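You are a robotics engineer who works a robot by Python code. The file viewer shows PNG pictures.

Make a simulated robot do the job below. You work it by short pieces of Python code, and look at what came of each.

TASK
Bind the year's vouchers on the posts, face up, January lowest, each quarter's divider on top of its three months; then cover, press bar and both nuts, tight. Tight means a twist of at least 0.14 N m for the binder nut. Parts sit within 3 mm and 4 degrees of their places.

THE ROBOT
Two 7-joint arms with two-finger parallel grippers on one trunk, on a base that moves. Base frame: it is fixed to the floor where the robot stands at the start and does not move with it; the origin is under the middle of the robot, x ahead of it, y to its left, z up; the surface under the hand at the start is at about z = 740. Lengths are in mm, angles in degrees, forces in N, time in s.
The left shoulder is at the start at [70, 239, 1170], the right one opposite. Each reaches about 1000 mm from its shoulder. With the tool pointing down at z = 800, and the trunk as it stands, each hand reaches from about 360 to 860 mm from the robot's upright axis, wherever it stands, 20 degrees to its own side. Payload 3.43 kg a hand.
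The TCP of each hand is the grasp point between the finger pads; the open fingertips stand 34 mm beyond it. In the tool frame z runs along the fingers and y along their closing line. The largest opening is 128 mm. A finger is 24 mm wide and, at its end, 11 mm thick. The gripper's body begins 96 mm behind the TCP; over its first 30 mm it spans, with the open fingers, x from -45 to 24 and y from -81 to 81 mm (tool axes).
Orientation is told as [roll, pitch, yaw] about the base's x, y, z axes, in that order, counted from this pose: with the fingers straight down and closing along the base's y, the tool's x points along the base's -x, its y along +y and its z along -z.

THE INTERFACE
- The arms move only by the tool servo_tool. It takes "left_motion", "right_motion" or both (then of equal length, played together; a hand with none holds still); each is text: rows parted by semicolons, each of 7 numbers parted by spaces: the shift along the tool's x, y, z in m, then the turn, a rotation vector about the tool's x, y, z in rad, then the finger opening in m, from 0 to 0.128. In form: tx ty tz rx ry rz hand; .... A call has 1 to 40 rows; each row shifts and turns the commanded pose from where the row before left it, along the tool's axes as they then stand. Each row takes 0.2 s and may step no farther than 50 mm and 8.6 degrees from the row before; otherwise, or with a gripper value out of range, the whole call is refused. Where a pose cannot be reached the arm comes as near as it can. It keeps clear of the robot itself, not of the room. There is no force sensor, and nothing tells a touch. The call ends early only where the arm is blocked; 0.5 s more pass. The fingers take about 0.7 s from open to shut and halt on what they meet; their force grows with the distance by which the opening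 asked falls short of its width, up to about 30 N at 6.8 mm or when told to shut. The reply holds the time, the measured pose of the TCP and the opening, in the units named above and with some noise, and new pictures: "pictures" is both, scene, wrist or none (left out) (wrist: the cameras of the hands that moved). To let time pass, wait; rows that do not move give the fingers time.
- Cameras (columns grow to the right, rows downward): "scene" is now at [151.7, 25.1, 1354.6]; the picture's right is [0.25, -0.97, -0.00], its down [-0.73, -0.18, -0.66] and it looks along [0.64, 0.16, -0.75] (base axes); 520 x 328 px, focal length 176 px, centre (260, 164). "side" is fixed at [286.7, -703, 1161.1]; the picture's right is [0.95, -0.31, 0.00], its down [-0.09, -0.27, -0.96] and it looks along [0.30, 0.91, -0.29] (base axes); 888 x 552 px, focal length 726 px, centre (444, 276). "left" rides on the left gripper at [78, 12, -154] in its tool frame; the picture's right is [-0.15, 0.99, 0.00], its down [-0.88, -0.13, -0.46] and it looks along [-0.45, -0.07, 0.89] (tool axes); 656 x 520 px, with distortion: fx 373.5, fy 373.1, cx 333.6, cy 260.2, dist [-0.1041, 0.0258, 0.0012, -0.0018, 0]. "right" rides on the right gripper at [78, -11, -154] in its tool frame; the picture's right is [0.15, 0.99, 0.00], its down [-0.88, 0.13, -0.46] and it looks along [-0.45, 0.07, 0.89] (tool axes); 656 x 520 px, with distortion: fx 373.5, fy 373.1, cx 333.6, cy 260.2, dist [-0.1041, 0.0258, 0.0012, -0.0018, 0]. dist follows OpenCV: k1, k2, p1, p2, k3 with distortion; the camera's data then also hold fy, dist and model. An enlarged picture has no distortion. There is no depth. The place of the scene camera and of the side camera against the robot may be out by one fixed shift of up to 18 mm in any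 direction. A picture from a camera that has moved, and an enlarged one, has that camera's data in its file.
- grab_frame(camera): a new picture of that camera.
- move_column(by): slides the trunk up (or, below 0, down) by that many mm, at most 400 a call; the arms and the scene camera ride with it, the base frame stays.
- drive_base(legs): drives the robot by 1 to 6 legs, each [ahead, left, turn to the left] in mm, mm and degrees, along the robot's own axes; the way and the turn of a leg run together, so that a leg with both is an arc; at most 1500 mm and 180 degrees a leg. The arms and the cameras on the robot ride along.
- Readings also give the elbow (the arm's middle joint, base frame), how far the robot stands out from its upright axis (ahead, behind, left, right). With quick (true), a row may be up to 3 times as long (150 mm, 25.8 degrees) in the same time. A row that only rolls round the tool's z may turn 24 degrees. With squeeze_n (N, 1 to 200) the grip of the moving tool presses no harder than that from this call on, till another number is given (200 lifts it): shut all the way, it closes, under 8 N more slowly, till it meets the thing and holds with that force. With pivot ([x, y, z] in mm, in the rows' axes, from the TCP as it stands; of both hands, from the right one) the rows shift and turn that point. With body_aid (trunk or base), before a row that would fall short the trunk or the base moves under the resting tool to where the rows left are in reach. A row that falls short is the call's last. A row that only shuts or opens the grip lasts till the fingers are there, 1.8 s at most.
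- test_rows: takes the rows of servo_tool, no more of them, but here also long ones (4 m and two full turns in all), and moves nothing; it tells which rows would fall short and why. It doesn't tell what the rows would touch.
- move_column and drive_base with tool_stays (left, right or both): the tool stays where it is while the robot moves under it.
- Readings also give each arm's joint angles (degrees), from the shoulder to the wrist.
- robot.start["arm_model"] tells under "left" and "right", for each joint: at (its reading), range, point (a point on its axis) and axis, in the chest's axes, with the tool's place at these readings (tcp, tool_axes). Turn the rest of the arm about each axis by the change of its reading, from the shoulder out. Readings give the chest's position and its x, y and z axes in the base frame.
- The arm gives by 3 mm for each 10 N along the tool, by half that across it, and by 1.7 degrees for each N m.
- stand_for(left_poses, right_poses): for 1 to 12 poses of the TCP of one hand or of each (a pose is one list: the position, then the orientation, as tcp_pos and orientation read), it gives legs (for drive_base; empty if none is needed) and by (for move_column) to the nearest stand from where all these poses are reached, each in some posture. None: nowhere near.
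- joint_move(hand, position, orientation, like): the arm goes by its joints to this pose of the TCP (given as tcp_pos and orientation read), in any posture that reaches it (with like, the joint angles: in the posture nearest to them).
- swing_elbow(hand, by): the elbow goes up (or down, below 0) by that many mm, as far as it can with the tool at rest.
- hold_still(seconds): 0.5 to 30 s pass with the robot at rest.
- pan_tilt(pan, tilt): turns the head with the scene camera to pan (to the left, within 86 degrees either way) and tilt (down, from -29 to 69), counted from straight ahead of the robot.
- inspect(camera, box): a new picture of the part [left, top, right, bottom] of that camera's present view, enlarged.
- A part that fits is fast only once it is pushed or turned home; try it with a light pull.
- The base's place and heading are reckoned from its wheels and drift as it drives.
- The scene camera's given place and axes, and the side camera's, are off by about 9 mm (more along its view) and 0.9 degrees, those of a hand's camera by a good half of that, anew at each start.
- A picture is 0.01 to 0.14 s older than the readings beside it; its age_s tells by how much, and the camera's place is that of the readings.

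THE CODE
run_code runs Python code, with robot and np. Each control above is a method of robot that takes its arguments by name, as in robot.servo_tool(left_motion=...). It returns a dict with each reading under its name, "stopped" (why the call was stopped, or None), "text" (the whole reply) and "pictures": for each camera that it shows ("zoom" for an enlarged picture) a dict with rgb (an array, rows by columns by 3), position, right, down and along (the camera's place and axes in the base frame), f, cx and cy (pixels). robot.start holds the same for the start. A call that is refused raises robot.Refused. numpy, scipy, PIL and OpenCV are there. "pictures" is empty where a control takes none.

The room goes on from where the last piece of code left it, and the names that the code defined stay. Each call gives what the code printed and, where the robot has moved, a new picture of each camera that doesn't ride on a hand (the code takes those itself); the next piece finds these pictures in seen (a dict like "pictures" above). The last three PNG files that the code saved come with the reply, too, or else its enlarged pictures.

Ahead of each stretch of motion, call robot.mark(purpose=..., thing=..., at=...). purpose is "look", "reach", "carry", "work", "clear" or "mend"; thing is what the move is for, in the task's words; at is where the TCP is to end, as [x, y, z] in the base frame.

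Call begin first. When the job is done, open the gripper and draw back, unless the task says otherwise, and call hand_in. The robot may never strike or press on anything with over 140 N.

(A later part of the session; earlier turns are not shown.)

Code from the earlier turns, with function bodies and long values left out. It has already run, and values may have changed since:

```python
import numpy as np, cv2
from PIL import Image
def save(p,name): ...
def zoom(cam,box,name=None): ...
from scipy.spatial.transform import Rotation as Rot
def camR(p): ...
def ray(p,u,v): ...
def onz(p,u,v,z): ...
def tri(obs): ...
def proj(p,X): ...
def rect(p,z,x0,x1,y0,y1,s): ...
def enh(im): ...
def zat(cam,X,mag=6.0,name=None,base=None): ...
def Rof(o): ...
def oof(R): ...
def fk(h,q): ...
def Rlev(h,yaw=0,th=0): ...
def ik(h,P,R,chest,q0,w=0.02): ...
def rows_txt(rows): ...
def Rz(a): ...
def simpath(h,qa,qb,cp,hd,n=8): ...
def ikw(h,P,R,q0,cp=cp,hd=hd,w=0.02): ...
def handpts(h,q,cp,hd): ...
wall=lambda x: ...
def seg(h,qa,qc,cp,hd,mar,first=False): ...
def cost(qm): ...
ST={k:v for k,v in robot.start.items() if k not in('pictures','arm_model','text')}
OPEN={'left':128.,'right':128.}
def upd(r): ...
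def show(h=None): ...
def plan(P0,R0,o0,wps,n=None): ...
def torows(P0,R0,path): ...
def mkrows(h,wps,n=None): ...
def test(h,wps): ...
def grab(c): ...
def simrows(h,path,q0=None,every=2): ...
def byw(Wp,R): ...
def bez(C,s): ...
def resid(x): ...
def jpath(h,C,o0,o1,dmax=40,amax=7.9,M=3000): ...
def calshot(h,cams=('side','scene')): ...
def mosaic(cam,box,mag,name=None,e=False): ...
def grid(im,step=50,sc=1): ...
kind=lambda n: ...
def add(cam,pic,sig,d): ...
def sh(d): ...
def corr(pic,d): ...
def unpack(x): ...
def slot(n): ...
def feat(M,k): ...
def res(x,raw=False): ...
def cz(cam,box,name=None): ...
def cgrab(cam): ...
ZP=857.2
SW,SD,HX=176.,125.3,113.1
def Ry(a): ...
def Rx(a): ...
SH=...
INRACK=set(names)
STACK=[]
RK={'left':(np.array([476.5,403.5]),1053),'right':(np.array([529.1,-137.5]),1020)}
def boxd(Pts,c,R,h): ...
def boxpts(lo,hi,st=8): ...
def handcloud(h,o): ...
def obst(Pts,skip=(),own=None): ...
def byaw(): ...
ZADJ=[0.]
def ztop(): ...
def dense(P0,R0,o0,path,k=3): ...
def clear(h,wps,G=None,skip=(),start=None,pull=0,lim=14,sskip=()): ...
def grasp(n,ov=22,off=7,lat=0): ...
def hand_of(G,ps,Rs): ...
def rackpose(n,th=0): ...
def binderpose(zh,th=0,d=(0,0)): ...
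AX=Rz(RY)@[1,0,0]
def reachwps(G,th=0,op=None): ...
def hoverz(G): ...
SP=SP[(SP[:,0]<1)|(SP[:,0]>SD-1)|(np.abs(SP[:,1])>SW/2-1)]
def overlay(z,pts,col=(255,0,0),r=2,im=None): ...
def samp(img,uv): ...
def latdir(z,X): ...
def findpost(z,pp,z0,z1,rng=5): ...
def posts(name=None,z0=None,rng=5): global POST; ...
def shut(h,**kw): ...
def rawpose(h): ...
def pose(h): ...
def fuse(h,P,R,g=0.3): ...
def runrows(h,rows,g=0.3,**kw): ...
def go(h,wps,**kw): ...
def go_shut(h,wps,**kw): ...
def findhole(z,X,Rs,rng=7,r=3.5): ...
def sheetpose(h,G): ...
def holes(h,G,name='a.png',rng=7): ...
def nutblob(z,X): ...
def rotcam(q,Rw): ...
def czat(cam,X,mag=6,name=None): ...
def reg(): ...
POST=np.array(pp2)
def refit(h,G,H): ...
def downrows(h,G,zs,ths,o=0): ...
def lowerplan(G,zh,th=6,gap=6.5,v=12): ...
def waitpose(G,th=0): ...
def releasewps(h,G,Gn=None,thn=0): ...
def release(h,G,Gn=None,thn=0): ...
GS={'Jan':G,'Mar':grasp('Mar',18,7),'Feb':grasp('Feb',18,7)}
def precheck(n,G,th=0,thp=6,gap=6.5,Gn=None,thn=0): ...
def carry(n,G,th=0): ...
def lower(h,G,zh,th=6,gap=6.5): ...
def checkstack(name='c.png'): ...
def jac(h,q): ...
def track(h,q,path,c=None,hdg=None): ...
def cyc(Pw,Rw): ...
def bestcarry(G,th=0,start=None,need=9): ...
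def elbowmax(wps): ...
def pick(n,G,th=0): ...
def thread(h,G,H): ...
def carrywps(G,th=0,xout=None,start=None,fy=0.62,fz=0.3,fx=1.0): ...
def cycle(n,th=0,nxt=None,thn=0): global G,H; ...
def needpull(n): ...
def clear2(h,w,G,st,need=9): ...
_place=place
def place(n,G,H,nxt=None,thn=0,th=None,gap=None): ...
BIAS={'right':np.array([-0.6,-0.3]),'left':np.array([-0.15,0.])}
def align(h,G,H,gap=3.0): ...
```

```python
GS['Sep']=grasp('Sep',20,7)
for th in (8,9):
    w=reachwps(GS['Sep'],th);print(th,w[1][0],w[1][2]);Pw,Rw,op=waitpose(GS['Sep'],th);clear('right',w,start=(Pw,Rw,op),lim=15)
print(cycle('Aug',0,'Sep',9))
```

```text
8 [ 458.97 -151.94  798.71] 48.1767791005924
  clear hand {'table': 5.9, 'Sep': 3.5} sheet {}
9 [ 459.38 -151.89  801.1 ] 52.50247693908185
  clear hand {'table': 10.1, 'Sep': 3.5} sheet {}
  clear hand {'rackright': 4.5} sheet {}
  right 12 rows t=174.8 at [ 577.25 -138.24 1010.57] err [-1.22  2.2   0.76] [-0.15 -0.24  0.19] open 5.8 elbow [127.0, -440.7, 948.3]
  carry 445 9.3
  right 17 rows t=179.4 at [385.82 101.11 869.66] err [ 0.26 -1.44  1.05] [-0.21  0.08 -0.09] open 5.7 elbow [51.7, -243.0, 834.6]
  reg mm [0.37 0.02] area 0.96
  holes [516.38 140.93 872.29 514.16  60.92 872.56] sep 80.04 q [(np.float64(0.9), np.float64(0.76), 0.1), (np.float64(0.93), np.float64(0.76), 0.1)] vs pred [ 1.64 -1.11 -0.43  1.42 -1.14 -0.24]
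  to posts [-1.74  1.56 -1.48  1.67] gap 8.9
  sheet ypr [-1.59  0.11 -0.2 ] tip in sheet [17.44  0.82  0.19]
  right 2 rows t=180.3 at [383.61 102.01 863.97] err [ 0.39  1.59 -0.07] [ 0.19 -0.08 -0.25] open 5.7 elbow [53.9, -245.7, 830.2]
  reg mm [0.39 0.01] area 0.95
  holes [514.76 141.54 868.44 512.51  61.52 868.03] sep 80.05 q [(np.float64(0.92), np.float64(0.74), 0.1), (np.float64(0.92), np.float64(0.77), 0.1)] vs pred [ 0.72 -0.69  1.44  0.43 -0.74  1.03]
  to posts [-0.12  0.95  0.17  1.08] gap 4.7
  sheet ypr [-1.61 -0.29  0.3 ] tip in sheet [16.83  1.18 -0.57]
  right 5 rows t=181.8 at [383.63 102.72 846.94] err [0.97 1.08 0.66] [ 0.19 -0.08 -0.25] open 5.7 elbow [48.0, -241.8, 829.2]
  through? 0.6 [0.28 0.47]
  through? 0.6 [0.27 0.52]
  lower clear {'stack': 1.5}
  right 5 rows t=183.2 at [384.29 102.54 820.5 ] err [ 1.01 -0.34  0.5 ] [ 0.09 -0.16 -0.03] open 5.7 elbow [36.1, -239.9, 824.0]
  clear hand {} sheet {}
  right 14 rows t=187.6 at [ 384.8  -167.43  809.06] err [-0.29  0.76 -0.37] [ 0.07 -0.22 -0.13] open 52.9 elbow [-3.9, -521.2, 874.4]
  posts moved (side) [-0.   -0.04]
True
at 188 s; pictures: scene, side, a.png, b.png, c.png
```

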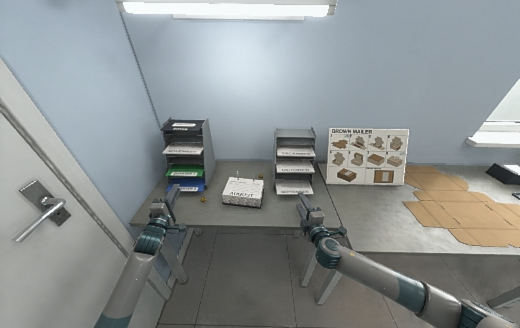

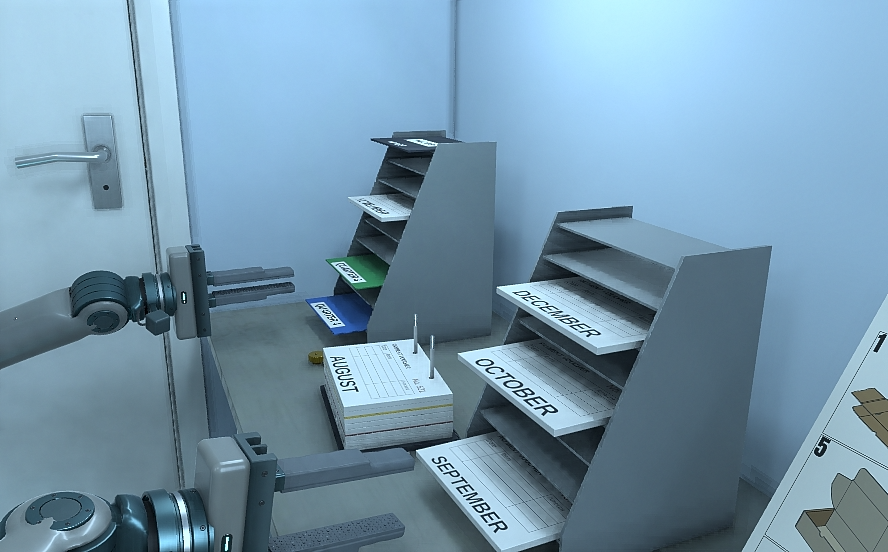

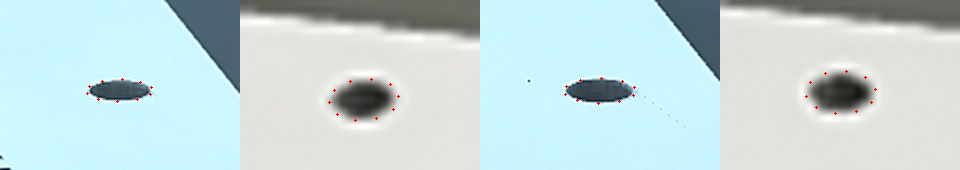

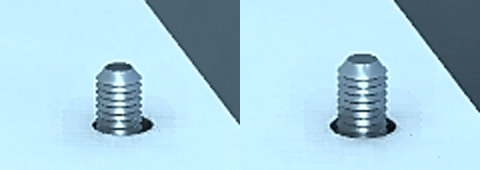

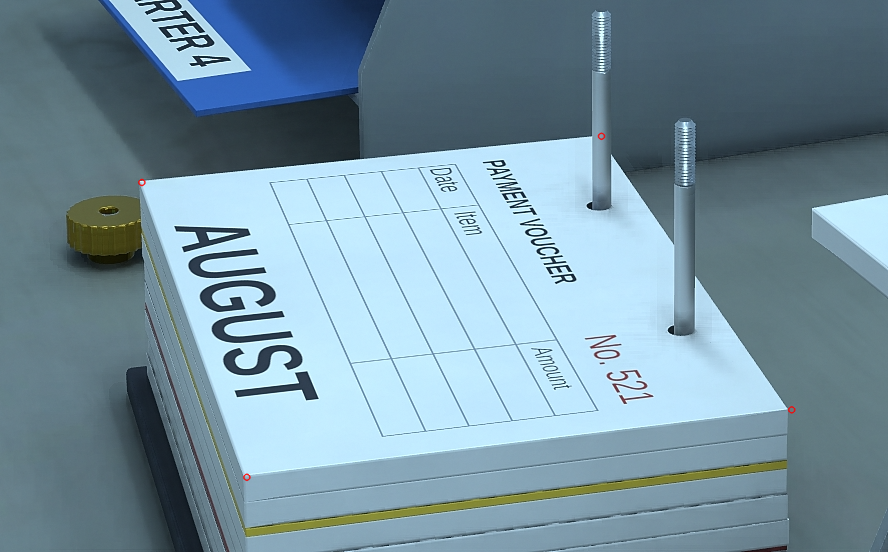

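```python
def go_shut(h,wps,**kw):
    rows=mkrows(h,wps);o=rows[-1][6]*1000;rows.append([0]*6+[o/1000])
    while o>26: o-=12;rows.append([0]*6+[o/1000])
    rows.append([0]*7);return runrows(h,rows,**kw)
ZADJ[0]=1.2
G=GS['Sep'];ok=pick('Sep',G,9);print(ok)
z=czat('side',[500,-150,800],2,'b.png');z=czat('right',pose('right')[0]+[50,0,0],1.6,'c.png')
```

```text
clear hand {} sheet {}
  right 11 rows t=190.9 at [ 459.81 -151.86  800.86] err [ 1.42  0.09 -0.8 ] [ 0.11 -0.01 -0.23] open 5.9 elbow [36.8, -485.8, 872.9]
True
at 191 s; pictures: scene, side, b.png, c.png
```

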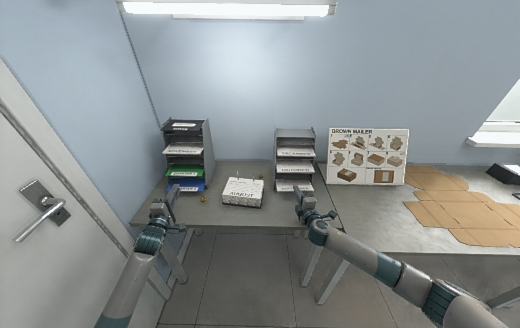

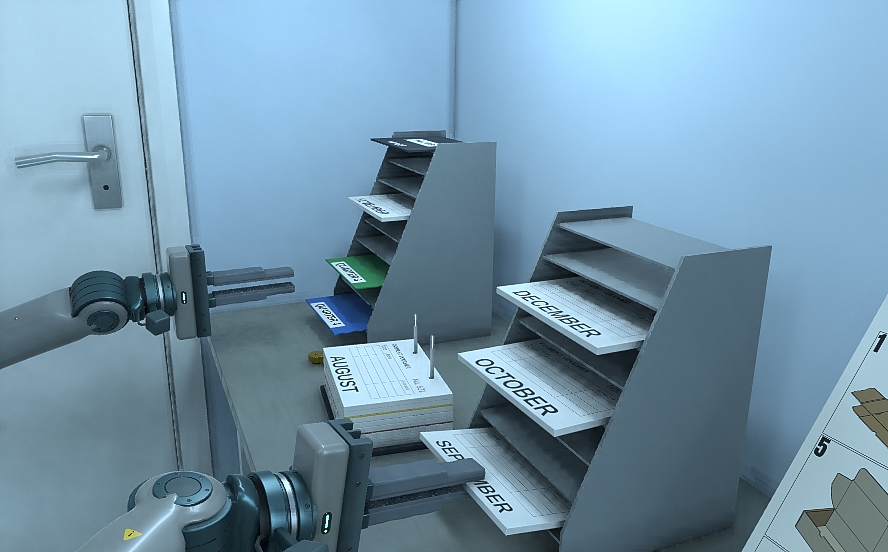

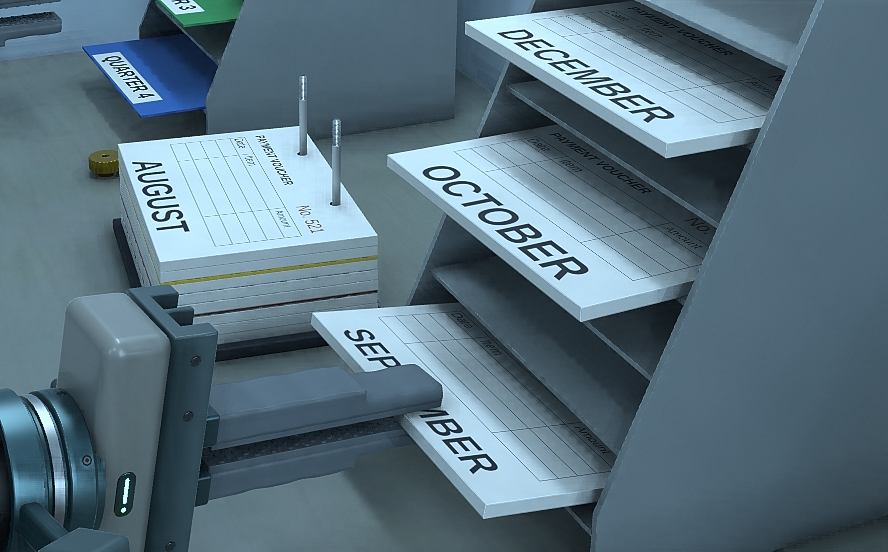

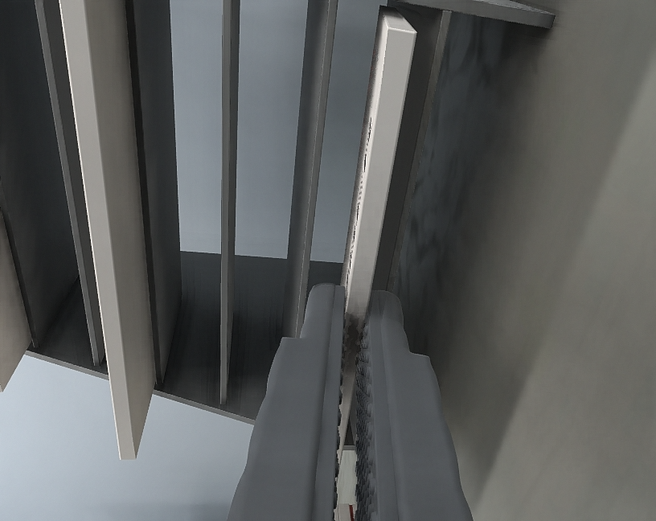

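```python
def bestcarry(G,th=0,start=None,need=9):
    h=SH[G['n']]['h'];st=start or pose(h);cands=[]
    for xo in range(505,280,-15):
        if SH[G['n']]['p'][0]-xo<80: continue
        for fy,fz,fx in ((0.62,0.3,1),(0.62,0.55,0.8),(0.72,0.75,0.8),(0.45,0.3,1),(0.3,0,1),(0.15,0,1)):
            w=carrywps(G,th,xo,st,fy,fz,fx);Ps=np.array([st[0]]+[a[0] for a in w]);cands.append((np.linalg.norm(np.diff(Ps,axis=0),axis=1).sum(),xo,w))
    for L,xo,w in sorted(cands,key=lambda a:a[0]):
        c=clear2(h,w,G,st,need)
        if c>=need: return w,xo,c
    return None,None,c
GS['Oct']=grasp('Oct',20,7)
H,zs=carry('Sep',G,9)
if abs(np.linalg.norm(H[0]-H[1])-80)<0.5 and np.abs(POST-H[:,:2]).max()<6: print(place('Sep',G,H,'Oct'))
```

```text
carry 355 13.7
  right 15 rows t=195.4 at [386.31 101.48 869.25] err [-1.44 -0.11 -0.35] [-0.14  0.39  0.11] open 5.9 elbow [52.6, -244.4, 830.2]
  reg mm [0.39 0.02] area 0.95
  holes [515.14 142.96 871.26 513.47  63.03 871.54] sep 79.94 q [(np.float64(0.91), np.float64(0.74), 0.1), (np.float64(0.94), np.float64(0.74), 0.1)] vs pred [ 0.95  0.39 -0.84  1.2   0.44 -0.63]
  to posts [-0.51 -0.47 -0.79 -0.44] gap 7.9
  sheet ypr [-1.2   0.32 -0.2 ] tip in sheet [18.93 -0.15  0.4 ]
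  right 2 rows t=196.4 at [385.06 101.19 864.12] err [-0.06 -0.69  2.28] [ 0.06  0.12 -0.12] open 5.9 elbow [46.1, -246.3, 832.2]
  reg mm [0.42 0.05] area 0.95
  holes [513.79 141.81 868.12 511.57  61.81 867.91] sep 80.03 q [(np.float64(0.91), np.float64(0.76), 0.2), (np.float64(0.93), np.float64(0.74), 0.1)] vs pred [-0.25 -0.42  1.12 -0.5  -0.44  0.91]
  to posts [0.85 0.68 1.1  0.78] gap 4.5
  sheet ypr [-1.59 -0.18  0.15] tip in sheet [19.29 -0.01 -0.32]
  right 2 rows t=197.3 at [386.04 101.51 861.82] err [ 0.96 -0.01 -0.42] [ 0.2  -0.06 -0.3 ] open 5.9 elbow [46.1, -246.3, 832.2]
  reg mm [ 0.42 -0.01] area 0.95
  holes [515.   141.97 865.49 512.73  61.83 865.3 ] sep 80.17 q [(np.float64(0.91), np.float64(0.75), 0.1), (np.float64(0.93), np.float64(0.76), 0.1)] vs pred [ 0.37 -0.57  0.19  0.06 -0.73  0.  ]
  to posts [-0.37  0.53 -0.06  0.77] gap 1.9
  sheet ypr [-1.62 -0.11  0.13] tip in sheet [19.06  0.27 -0.23]
  right 4 rows t=198.4 at [385.89 101.97 847.62] err [-0.39 -0.77 -0.52] [ 0.21 -0.16 -0.2 ] open 5.9 elbow [43.7, -245.1, 828.7]
  through? 0.59 [ 0.08 -1.18]
  through? 0.62 [ 0.15 -1.17]
  lower clear {'stack': 1.6}
  right 4 rows t=199.7 at [386.51 101.66 827.34] err [-1.01  0.04 -0.04] [ 0.18 -0.14  0.01] open 5.9 elbow [39.6, -244.6, 823.8]
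  clear hand {} sheet {}
  right 14 rows t=204.1 at [ 353.04 -159.41  877.9 ] err [ 0.95 -1.27 -1.57] [ 0.3  -0.34  0.18] open 17.6 elbow [-12.5, -534.7, 875.7]
  posts moved (side) [ 0.04 -0.04]
True
at 204 s; pictures: scene, side, a.png, b.png, c.png
```

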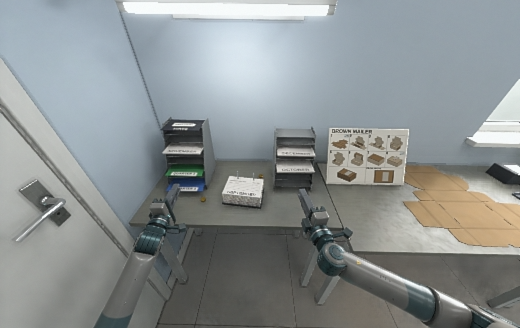

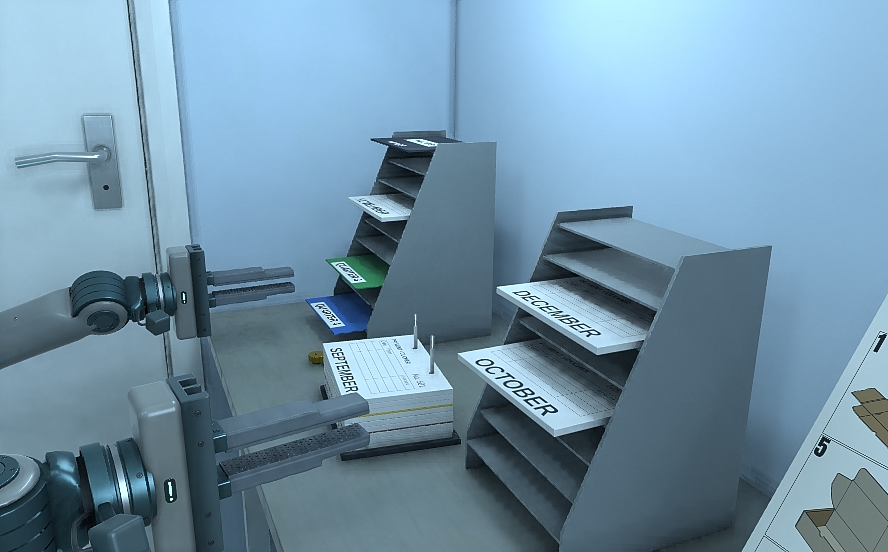

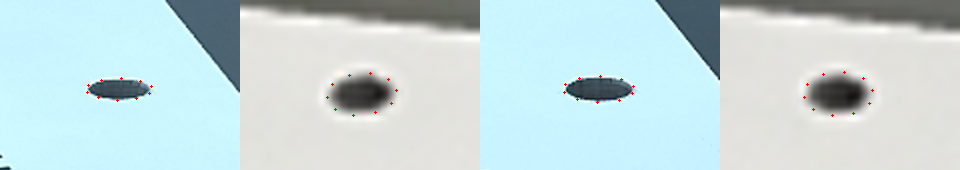

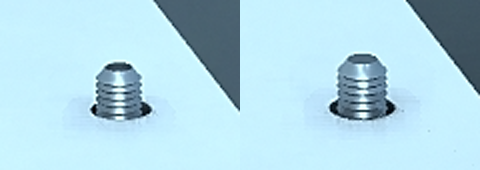

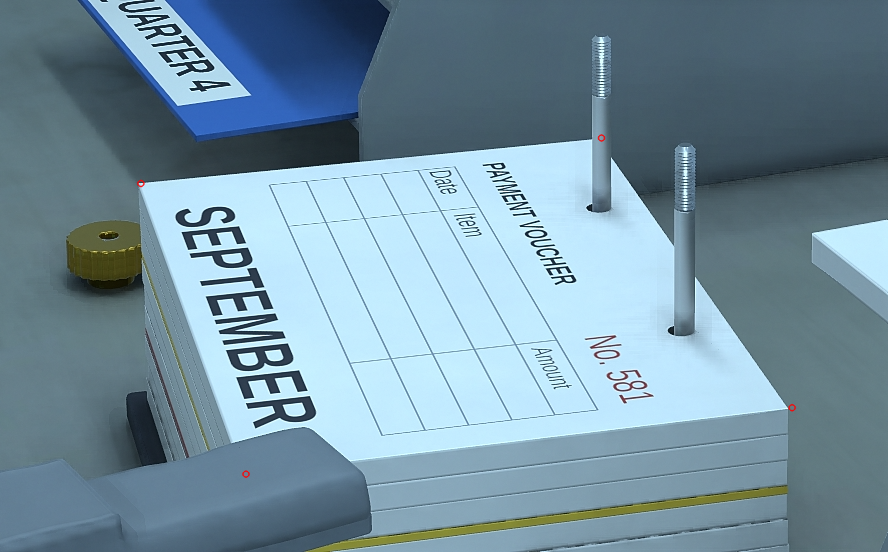

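```python
BIAS['right']=np.array([-0.25,0.])
GS['Nov']=grasp('Nov',20,3)
print(cycle('Q3',0,'Nov'))
```

```text
clear hand {} sheet {}
  elbow y max 343.0
  left 8 rows t=206.2 at [448.4  394.86 843.31] err [ 0.28 -2.51  0.13] [-0.1  -0.02  0.01] open 0.7 elbow [-120.9, 335.0, 783.5]
  carry 340 14.9
  left 17 rows t=210.8 at [386.42 103.92 866.97] err [-0.6   0.12 -0.95] [-0.1  -0.    0.01] open 0.7 elbow [-165.7, 147.3, 748.6]
  reg mm [0.45 0.01] area 0.96
  holes [514.1  145.43 867.25 511.81  65.25 867.44] sep 80.21 q [(np.float64(0.9), np.float64(0.56), 0.0), (np.float64(0.89), np.float64(0.62), 0.0)] vs pred [-0.36  2.85 -0.75 -0.69  2.65 -0.59]
  to posts [ 0.54 -2.93  0.86 -2.65] gap 8.0
  sheet ypr [-1.64  0.18 -0.14] tip in sheet [20.6  -3.12  0.36]
  left 2 rows t=211.7 at [386.97 100.61 862.  ] err [ 0.33  0.59 -0.6 ] [-0.21  0.18 -0.23] open 0.7 elbow [-164.6, 140.1, 748.2]
  reg mm [0.4  0.03] area 0.96
  holes [515.14 142.83 862.83 512.91  62.88 862.91] sep 79.99 q [(np.float64(0.88), np.float64(0.61), 0.0), (np.float64(0.9), np.float64(0.58), 0.0)] vs pred [0.66 0.3  0.03 0.38 0.32 0.11]
  to posts [-0.51 -0.34 -0.23 -0.28] gap 3.6
  sheet ypr [-1.6   0.07 -0.06] tip in sheet [20.1  -3.76  0.17]
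  left 4 rows t=212.9 at [386.71 100.4  850.33] err [1.79 0.4  0.27] [-0.11  0.19 -0.23] open 0.7 elbow [-172.4, 137.3, 748.3]
  through? 0.61 [-0.2  -0.83]
  through? 0.58 [-0.16 -0.8 ]
  lower clear {'stack': 1.7}
  left 4 rows t=214.2 at [387.85  99.84 832.53] err [ 0.85 -0.14  0.47] [0.16 0.09 0.13] open 0.7 elbow [-160.4, 150.5, 748.2]
  elbow y max 371.0
  clear hand {} sheet {}
  left 15 rows t=219.0 at [352.93 386.72 944.16] err [ 0.82  3.11 -0.65] [ 0.2   0.03 -0.21] open 17.0 elbow [-181.6, 372.4, 788.6]
  posts moved (side) [ 0.04 -0.  ]
True
at 219 s; pictures: scene, side, a.png, b.png, c.png
```

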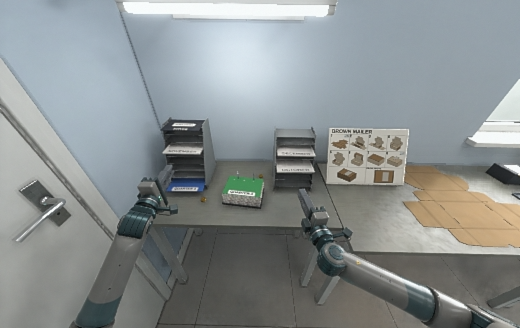

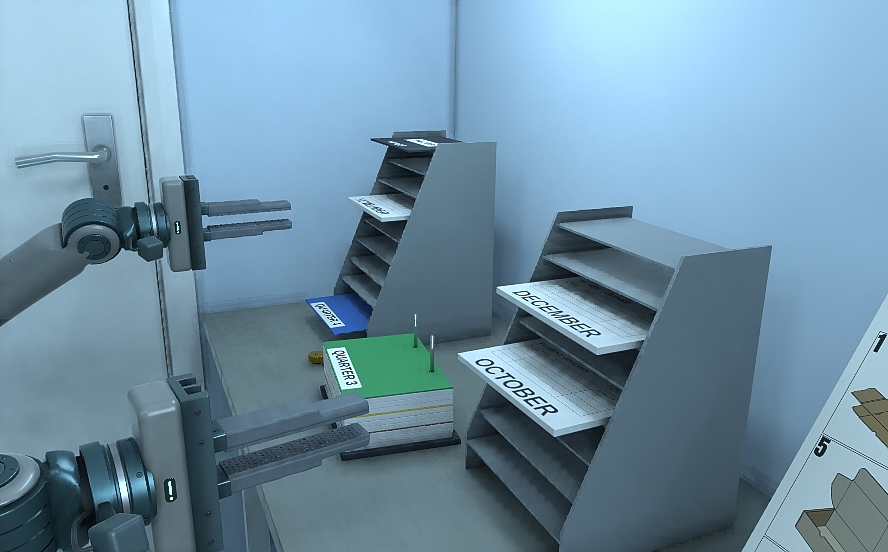

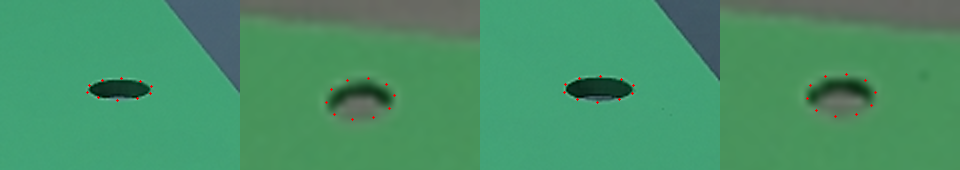

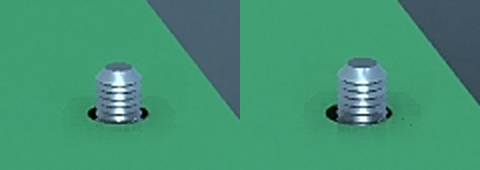

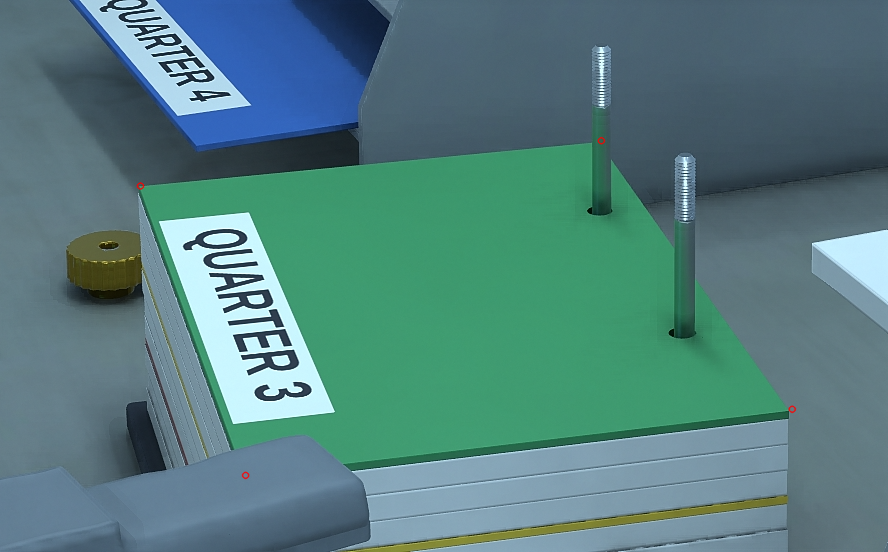

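```python
ZADJ[0]=1.0
GS['Dec']=grasp('Dec',20,7)
print(cycle('Oct',0,'Dec'))
```

```text
clear hand {} sheet {}
  right 10 rows t=221.5 at [ 503.38 -144.2   878.44] err [-1.97 -0.86  0.23] [ 0.17 -0.26  0.18] open 5.9 elbow [63.9, -471.5, 892.9]
  carry 400 14.9
  right 16 rows t=226.2 at [386.91 101.93 869.34] err [ 0.56  1.39 -0.05] [-0.02  0.2   0.01] open 5.8 elbow [54.7, -243.0, 832.4]
  reg mm [0.49 0.08] area 0.96
  holes [516.22 143.32 871.83 514.03  63.32 871.94] sep 80.03 q [(np.float64(0.9), np.float64(0.74), 0.2), (np.float64(0.93), np.float64(0.78), 0.1)] vs pred [ 1.42  0.37 -0.51  1.18  0.35 -0.42]
  to posts [-1.59 -0.83 -1.35 -0.73] gap 8.4
  sheet ypr [-1.57  0.19 -0.07] tip in sheet [18.71 -0.67  0.26]
  right 2 rows t=227.1 at [385.2  100.77 864.03] err [ 0.   -0.07 -0.53] [-0.07  0.23 -0.26] open 5.8 elbow [53.2, -246.0, 829.3]
  reg mm [0.51 0.06] area 0.96
  holes [514.78 141.49 867.47 512.54  61.44 867.65] sep 80.09 q [(np.float64(0.91), np.float64(0.75), 0.1), (np.float64(0.92), np.float64(0.75), 0.1)] vs pred [ 0.39 -1.04  0.47  0.12 -1.12  0.65]
  to posts [-0.14  1.    0.13  1.16] gap 4.1
  sheet ypr [-1.6  -0.09 -0.13] tip in sheet [18.43  0.08 -0.16]
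  right 2 rows t=228.3 at [385.19 101.42 861.96] err [0.91 0.28 0.54] [-0.21  0.14 -0.46] open 5.8 elbow [50.3, -245.1, 830.3]
  reg mm [0.43 0.05] area 0.96
  holes [514.83 142.65 865.31 512.56  62.52 865.48] sep 80.16 q [(np.float64(0.91), np.float64(0.74), 0.1), (np.float64(0.93), np.float64(0.76), 0.0)] vs pred [ 0.19  0.12  0.01 -0.11 -0.03  0.18]
  to posts [-0.19 -0.16  0.11  0.07] gap 1.9
  sheet ypr [-1.62 -0.07 -0.12] tip in sheet [18.39 -0.31 -0.13]
  right 4 rows t=229.5 at [385.19 101.42 847.77] err [0.21 1.68 0.13] [-0.22  0.24 -0.46] open 5.8 elbow [43.6, -244.2, 826.0]
  through? 0.62 [0.   0.22]
  through? 0.54 [0.05 0.35]
  lower clear {'stack': 1.7}
  right 4 rows t=230.8 at [385.85 100.88 835.64] err [-0.55 -0.38 -0.34] [-0.08 -0.35 -0.2 ] open 5.8 elbow [40.9, -245.6, 826.7]
  clear hand {} sheet {}
  right 14 rows t=235.2 at [ 352.63 -158.52  944.4 ] err [-1.04 -0.69  0.15] [ 0.04 -0.2   0.02] open 17.8 elbow [10.1, -524.8, 884.9]
  posts moved (side) [ 0.04 -0.  ]
True
at 235 s; pictures: scene, side, a.png, b.png, c.png
```

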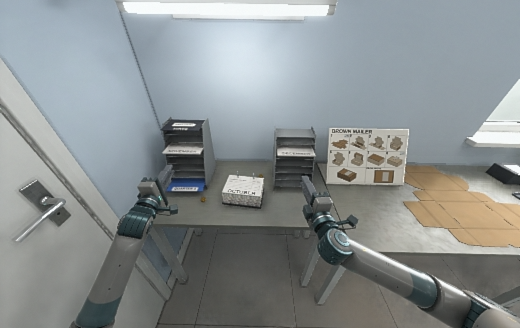

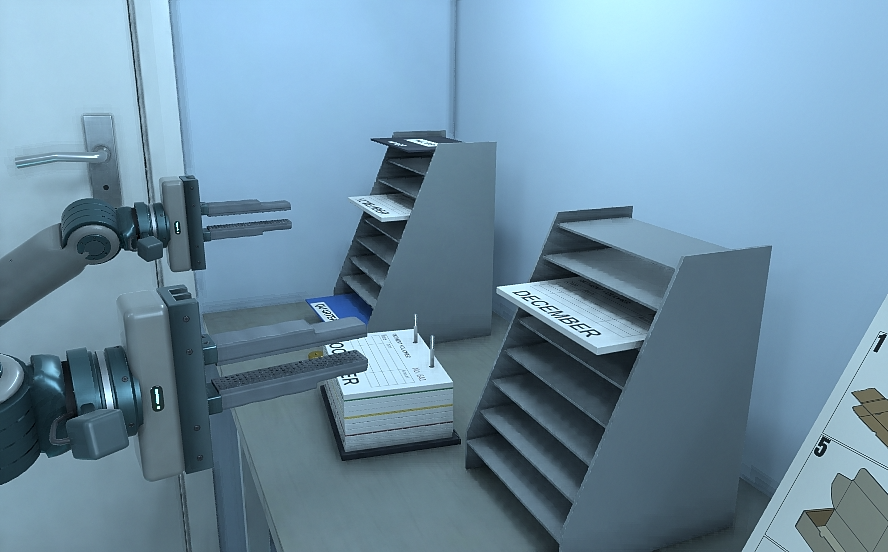

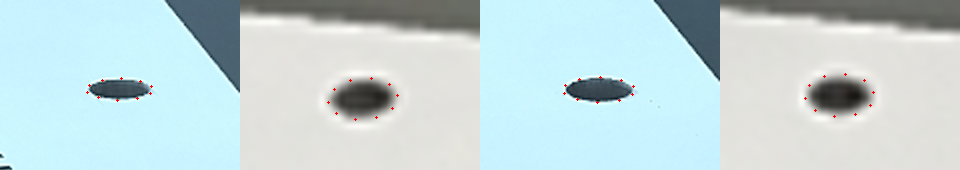

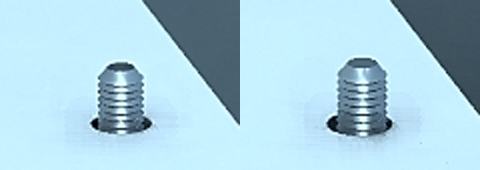

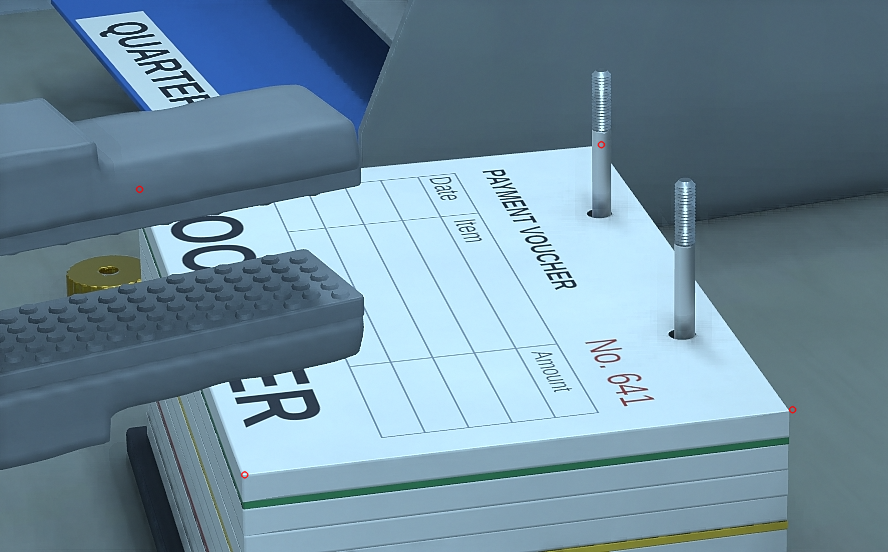

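```python
def align(h,G,H,gap=3.0):
    G=refit(h,G,H);zh=H[:,2].mean()-G['t']/2;zf=ZP+G['t']/2+gap;P0,R0=pose(h)
    ypr=Rot.from_matrix(sheetpose(h,G)[1]).as_euler('ZYX',degrees=True)-[byaw(),0,0]
    if abs(ypr[0])<0.45 and np.abs(ypr[1:]).max()<0.8:
        d=np.r_[(POST-H[:,:2]).mean(0),0]*0.85;path=[(P0+d+[0,0,z-zh],R0,0) for z in(zh*0.6+zf*0.4,zf)]
    else: path=[hand_of(G,*binderpose(z,0))+(0,) for z in(zh*0.6+zf*0.4,zf)]
    r=runrows(h,torows(P0,R0,path),g=0);reg();H,zs=holes(h,G,rng=5);print('  to posts',(POST-H[:,:2]).ravel(),'gap %.1f'%(H[:,2].mean()-G['t']-ZP));return G,H,zs
GS['Q4']=grasp('Q4',20,3)
w=reachwps(GS['Q4'],9);Pw,Rw,op=waitpose(GS['Q4'],9);print(Pw,op);clear('left',w,start=(Pw,Rw,op),lim=15)
print(cycle('Nov',0,'Q4',9))
```

```text
[338.52 378.86 807.18] 48.302476939081856
  clear hand {'table': 8.4, 'Q4': 3.5} sheet {}
  clear hand {} sheet {}
  elbow y max 370.0
  left 9 rows t=237.5 at [489.63 399.55 944.4 ] err [-1.04  0.21  0.15] [ 0.1   0.01 -0.21] open 5.9 elbow [-62.6, 360.6, 820.6]
  carry 385 14.9
  left 16 rows t=242.0 at [387.2  103.53 869.58] err [ 2.   -1.18  0.75] [-0.1   0.1  -0.19] open 5.8 elbow [-162.6, 137.7, 749.3]
  reg mm [ 0.54 -0.02] area 0.95
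  holes [517.93 141.23 872.37 515.72  61.24 872.61] sep 80.02 q [(np.float64(0.91), np.float64(0.76), 0.1), (np.float64(0.93), np.float64(0.75), 0.1)] vs pred [ 2.65 -0.82 -0.27  2.49 -0.83 -0.07]
  to posts [-3.3   1.26 -3.05  1.36] gap 9.0
  sheet ypr [-1.58  0.07 -0.17] tip in sheet [17.41  0.56  0.09]
  left 2 rows t=243.0 at [384.5  104.64 864.08] err [ 0.8   0.26 -0.08] [-0.07  0.07 -0.14] open 5.8 elbow [-165.7, 142.2, 747.8]
  reg mm [0.37 0.  ] area 0.95
  holes [514.82 143.39 866.35 512.58  63.31 866.58] sep 80.10 q [(np.float64(0.91), np.float64(0.76), 0.1), (np.float64(0.93), np.float64(0.75), 0.1)] vs pred [-0.41  1.05 -0.53 -0.45  0.94 -0.54]
  to posts [-0.19 -0.89  0.09 -0.72] gap 3.0
  sheet ypr [-1.6   0.24 -0.16] tip in sheet [17.86 -0.46  0.35]
  left 5 rows t=244.3 at [384.47 104.07 848.82] err [ 1.43 -0.47  1.68] [-0.07 -0.03 -0.14] open 5.8 elbow [-175.0, 137.5, 747.9]
  through? 0.57 [ 0.38 -1.87]
  through? 0.61 [ 0.4  -1.75]
  lower clear {'stack': 2.4}
  left 3 rows t=245.3 at [385.18 103.37 842.37] err [ 0.72 -1.07  0.43] [ 0.07 -0.27  0.29] open 5.8 elbow [-163.7, 143.5, 748.1]
  elbow y max 339.0
  clear hand {} sheet {}
  left 14 rows t=250.0 at [338.19 378.39 807.91] err [-1.12 -1.56  2.42] [-0.27 -0.03  0.37] open 48.7 elbow [-221.3, 336.3, 768.1]
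  posts moved (side) [ 0.04 -0.04]
True
at 250 s; pictures: scene, side, a.png, b.png, c.png
```

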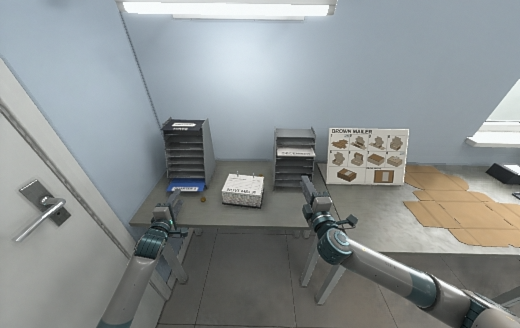

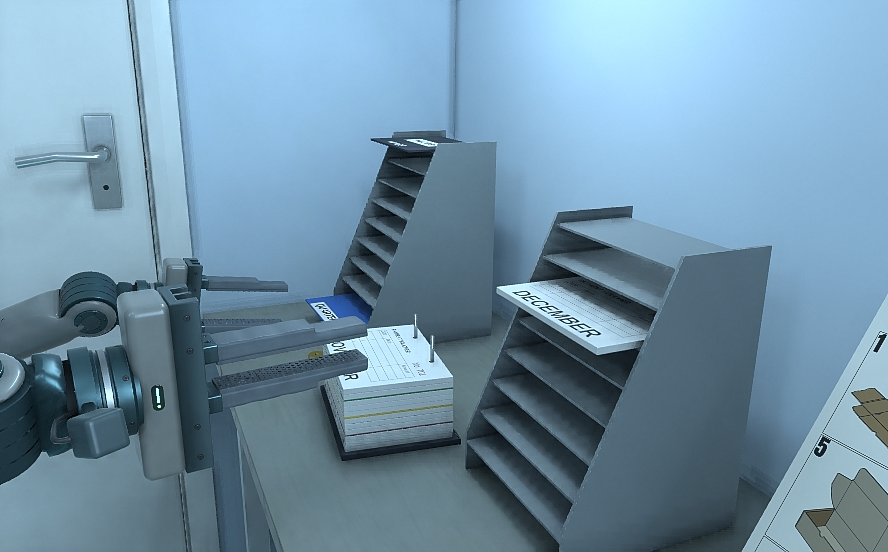

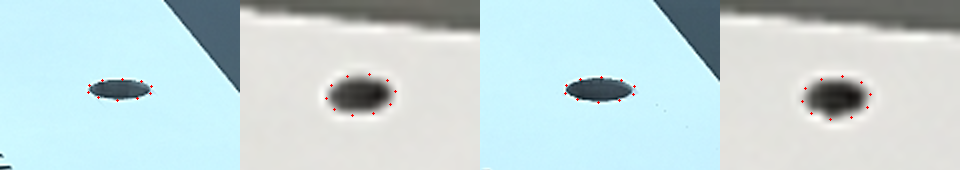

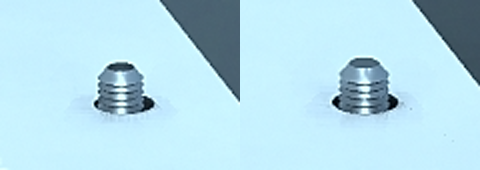

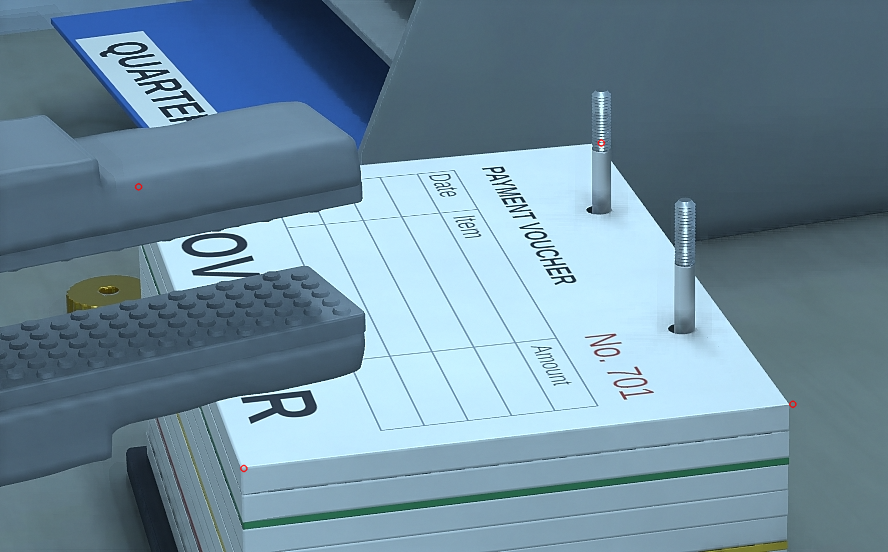

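```python
z=czat('left',[530,370,750],2.5);ZBAR2=z;Image.fromarray(enh(z['rgb'])).save('bar2.png')
n='Dec';G=GS[n];h='right';ok=pick(n,G)
if ok:
    H,zs=carry(n,G);dist=lambda:np.linalg.norm(POST-H[:,:2],axis=1).max()
    G,H,zs=align(h,G,H,3.5)
    if dist()>1.1: G,H,zs=align(h,G,H,1.8)
    if dist()<1.3:
        G,zh,ok=thread(h,G,H);GS[n]=G
        if ok: ok=lower(h,G,zh,6,7.3)
        print(ok)
        P,R=pose(h);a=R[:,2];o=G['t']+6.5
        wR=[(P-a*(G['ov']+12),R,o,13,6),(P-a*(G['ov']+32)+[0,0,14],R,o,22,20),(np.array([260,-200,1000.]),Rof([0,0,100]),40,40)]
        OPEN[h]=o;test(h,wR);q,E=track(h,ST['right_joint angles'],plan(P,R,o,wR));print(q,E[-1]);OPEN[h]=0
```

```text
clear hand {} sheet {}
  right 11 rows t=252.8 at [ 542.89 -139.48  944.16] err [-0.26 -0.46 -0.65] [-0.05 -0.22 -0.08] open 6.0 elbow [102.2, -457.0, 921.0]
  carry 430 14.9
  right 15 rows t=257.1 at [386.49 102.02 869.43] err [-0.84  1.69  0.25] [-0.13  0.29  0.11] open 5.9 elbow [52.3, -241.4, 831.4]
  reg mm [0.35 0.03] area 0.95
  holes [514.78 144.76 871.53 513.01  64.7  871.73] sep 80.08 q [(np.float64(0.91), np.float64(0.75), 0.1), (np.float64(0.92), np.float64(0.76), 0.1)] vs pred [ 0.42  1.65 -0.83  0.56  1.56 -0.68]
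  to posts [-0.15 -2.27 -0.33 -2.1 ] gap 8.1
  sheet ypr [-1.27  0.29 -0.15] tip in sheet [19.54 -1.45  0.41]
  right 2 rows t=258.1 at [386.29 100.16 864.79] err [-0.99  0.34  1.01] [-0.19  0.19  0.07] open 5.9 elbow [49.8, -243.5, 830.2]
  reg mm [0.43 0.02] area 0.95
  holes [514.31 142.52 868.33 512.54  62.41 868.59] sep 80.13 q [(np.float64(0.9), np.float64(0.75), 0.1), (np.float64(0.92), np.float64(0.76), 0.0)] vs pred [-0.28 -0.34  1.43 -0.28 -0.48  1.49]
  to posts [ 0.33 -0.03  0.13  0.19] gap 5.0
  sheet ypr [-1.26 -0.01 -0.18] tip in sheet [19.82 -1.02 -0.56]
  right 5 rows t=259.5 at [386.29 100.16 847.53] err [ 1.71 -0.76 -0.83] [-0.19  0.19  0.17] open 5.9 elbow [46.6, -242.4, 827.7]
  through? 0.63 [0.63 1.28]
  through? 0.6 [0.63 1.29]
  lower clear {'stack': 0.7}
  right 3 rows t=260.7 at [387.17 100.55 847.72] err [-0.67  0.65  2.28] [-0.07 -0.04 -0.03] open 5.9 elbow [44.7, -241.6, 827.3]
True
16 rows: every row is in reach
[  51.74    3.14  -12.65  112.28   36.17 -159.67  -56.23] [ 144.41 -284.07  929.56]
at 261 s; pictures: scene, side, bar2.png, a.png, b.png
```

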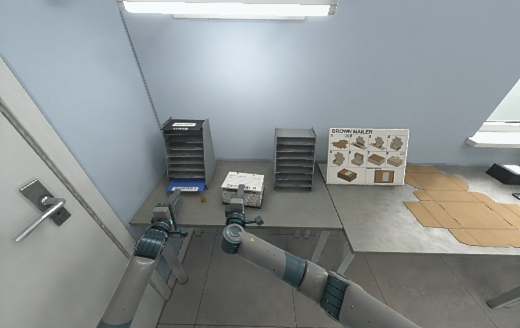

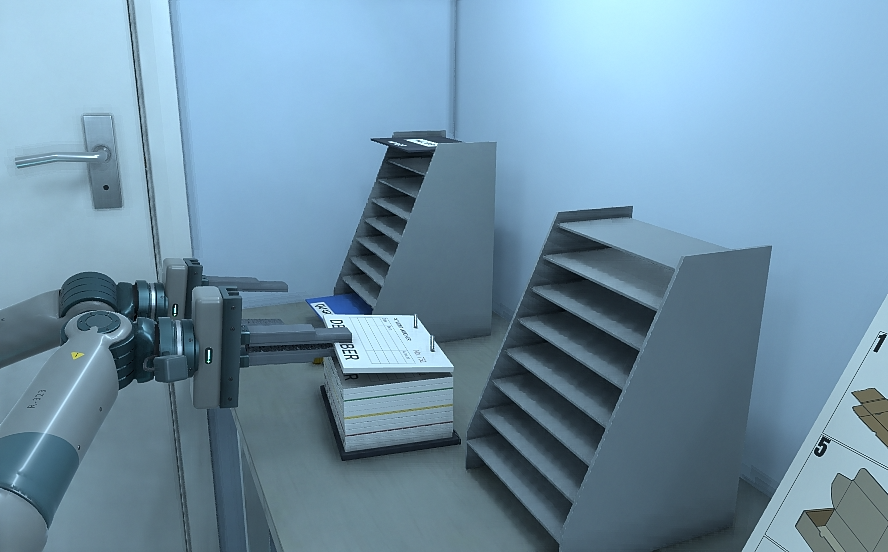

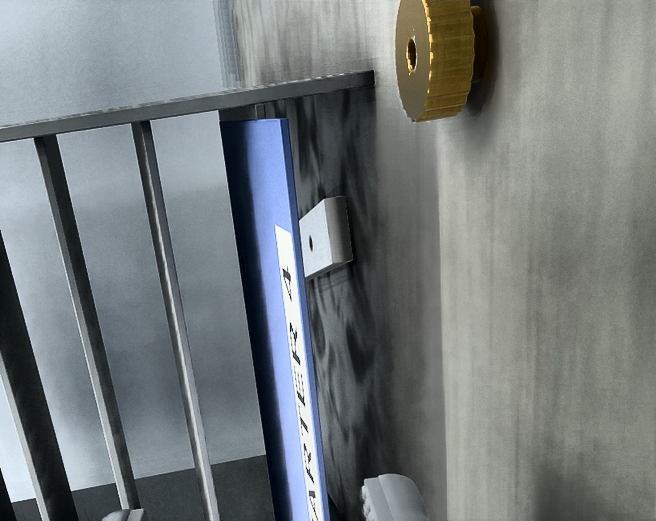

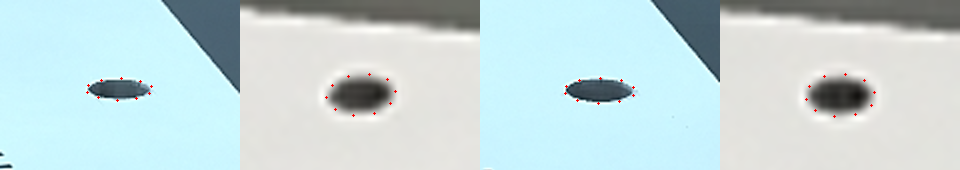

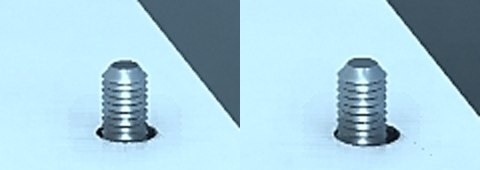

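```python
OPEN['right']=o;STACK.append('Dec')
robot.mark(purpose='clear',thing='December voucher',at=[260,-200,1000])
r=runrows('right',[[0]*6+[o/1000]]*2+mkrows('right',wR));show('right');checkstack()
G=GS['Q4'];ok=pick('Q4',G,9);print(ok)
z=czat('left',[540,370,750],2.5);ZBAR3=z;Image.fromarray(enh(z['rgb'])).save('b.png')
```

```text
right 18 rows t=266.1 at [ 259.91 -199.43 1000.42] err [-0.3  1.9  1.4] [ 0.18  0.13 -0.2 ] open 39.9 elbow [161.1, -501.2, 1126.2]
right [259.7, -198.1, 1001.4] [0.1, -0.2, 99.8] open 39.9 elbow [161.1, -501.2, 1126.2] q [81.2, 37.9, -66.6, 113.4, 90.7, -109.1, -21.5]
  posts moved (side) [-0.    0.04]
  clear hand {'table': 8.4} sheet {}
  elbow y max 344.0
  left 10 rows t=269.4 at [413.99 390.48 798.83] err [-0.13  1.6  -0.76] [ 0.05 -0.08 -0.23] open 0.8 elbow [-152.9, 342.9, 779.7]
True
at 269 s; pictures: scene, side, c.png, b.png
```

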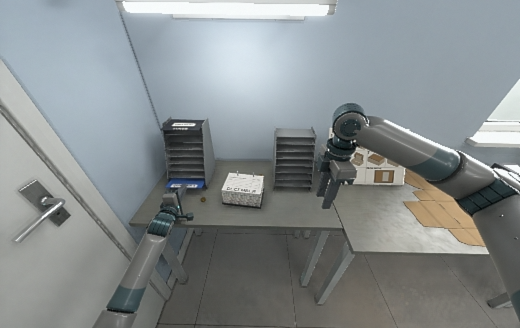

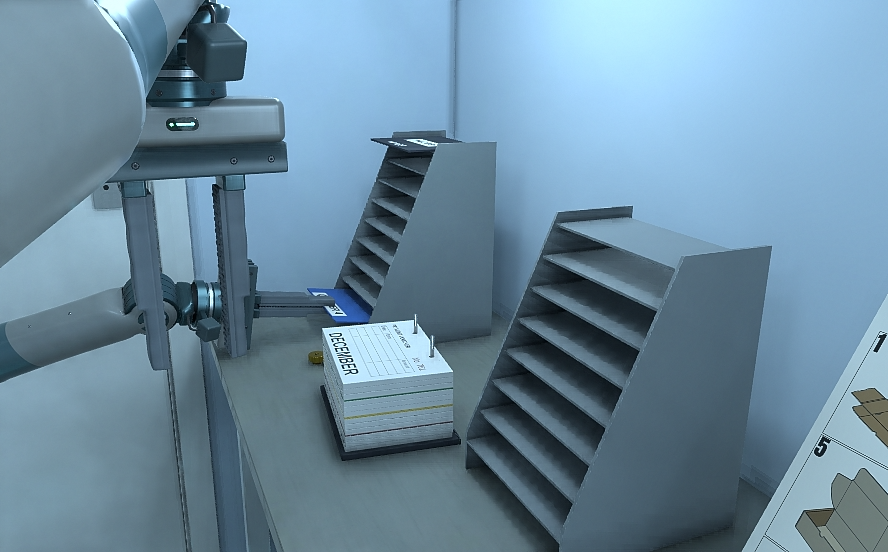

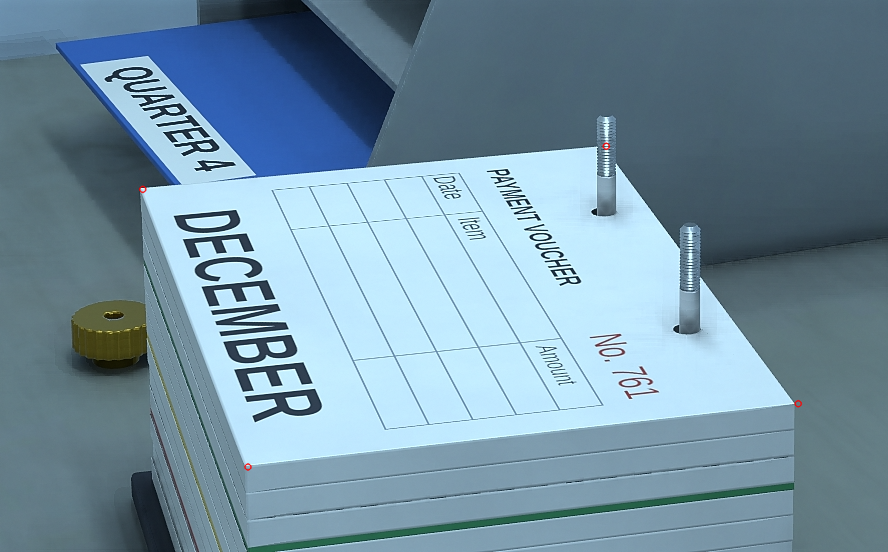

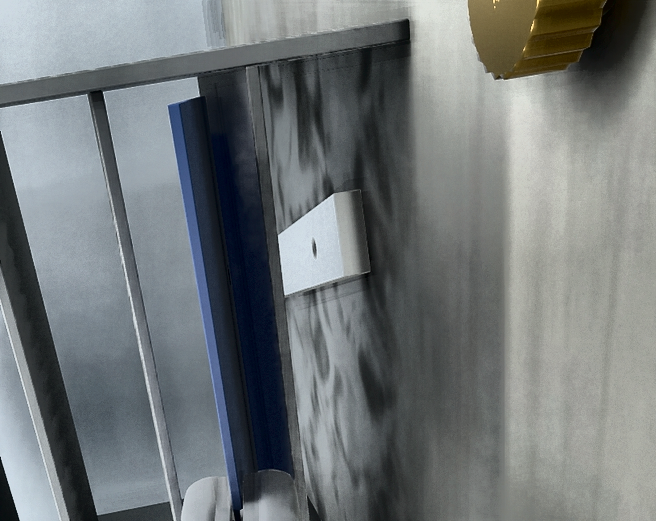

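```python
Image.fromarray(grid(enh(ZBAR3['rgb'])[170:310,260:400],sc=6)).save('bar3.png')
GS['Cov']=grasp('Cov',20,3)
H,zs=carry('Q4',G,9)
if abs(np.linalg.norm(H[0]-H[1])-80)<0.5 and np.abs(POST-H[:,:2]).max()<6: print(place('Q4',G,H,'Cov'))
Image.fromarray(grid(enh(ZBAR3['rgb'])[170:310,260:400],sc=6)).save('bar3.png')
```

```text
carry 340 10.6
  left 16 rows t=273.9 at [387.11 103.53 867.41] err [ 1.7  -1.18  0.55] [0.3  0.11 0.11] open 0.8 elbow [-168.6, 135.0, 749.5]
  reg mm [0.5  0.02] area 0.96
  holes [516.99 142.05 868.09 514.73  62.04 867.71] sep 80.04 q [(np.float64(0.89), np.float64(0.63), 0.0), (np.float64(0.91), np.float64(0.63), 0.0)] vs pred [ 1.87 -0.2  -0.37  1.53 -0.23 -0.62]
  to posts [-2.36  0.44 -2.06  0.56] gap 8.6
  sheet ypr [-1.62  0.17  0.27] tip in sheet [18.3  -0.23  0.27]
  left 2 rows t=274.8 at [385.23 103.95 862.32] err [ 0.57 -1.05 -0.42] [0.21 0.08 0.07] open 0.8 elbow [-167.2, 131.7, 748.6]
  reg mm [0.42 0.05] area 0.96
  holes [515.22 143.26 863.6  512.92  63.15 863.28] sep 80.15 q [(np.float64(0.89), np.float64(0.58), 0.0), (np.float64(0.92), np.float64(0.62), 0.0)] vs pred [0.1  0.81 0.62 0.06 0.66 0.67]
  to posts [-0.58 -0.77 -0.24 -0.55] gap 4.1
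  sheet ypr [-1.64  0.06  0.23] tip in sheet [18.24 -1.01 -0.19]
  left 4 rows t=276.0 at [384.94 103.49 850.07] err [ 0.36 -0.59 -0.77] [0.21 0.08 0.07] open 0.8 elbow [-173.4, 128.7, 751.5]
  through? 0.6 [0.16 0.27]
  through? 0.61 [0.2 0.3]
  lower clear {'stack': -1.0}
  left 3 rows t=277.0 at [386.04 102.72 853.37] err [ 0.56 -1.12 -0.07] [-0.01 -0.17  0.25] open 0.8 elbow [-155.5, 140.5, 751.9]
  elbow y max 376.0
  clear hand {} sheet {}
  left 15 rows t=281.3 at [ 353.04  385.95 1041.68] err [0.51 0.21 0.17] [ 0.3   0.04 -0.01] open 14.1 elbow [-120.6, 376.5, 805.6]
  posts moved (side) [0.1  0.16]
True
at 281 s; pictures: scene, side, b.png, c.png, bar3.png
```

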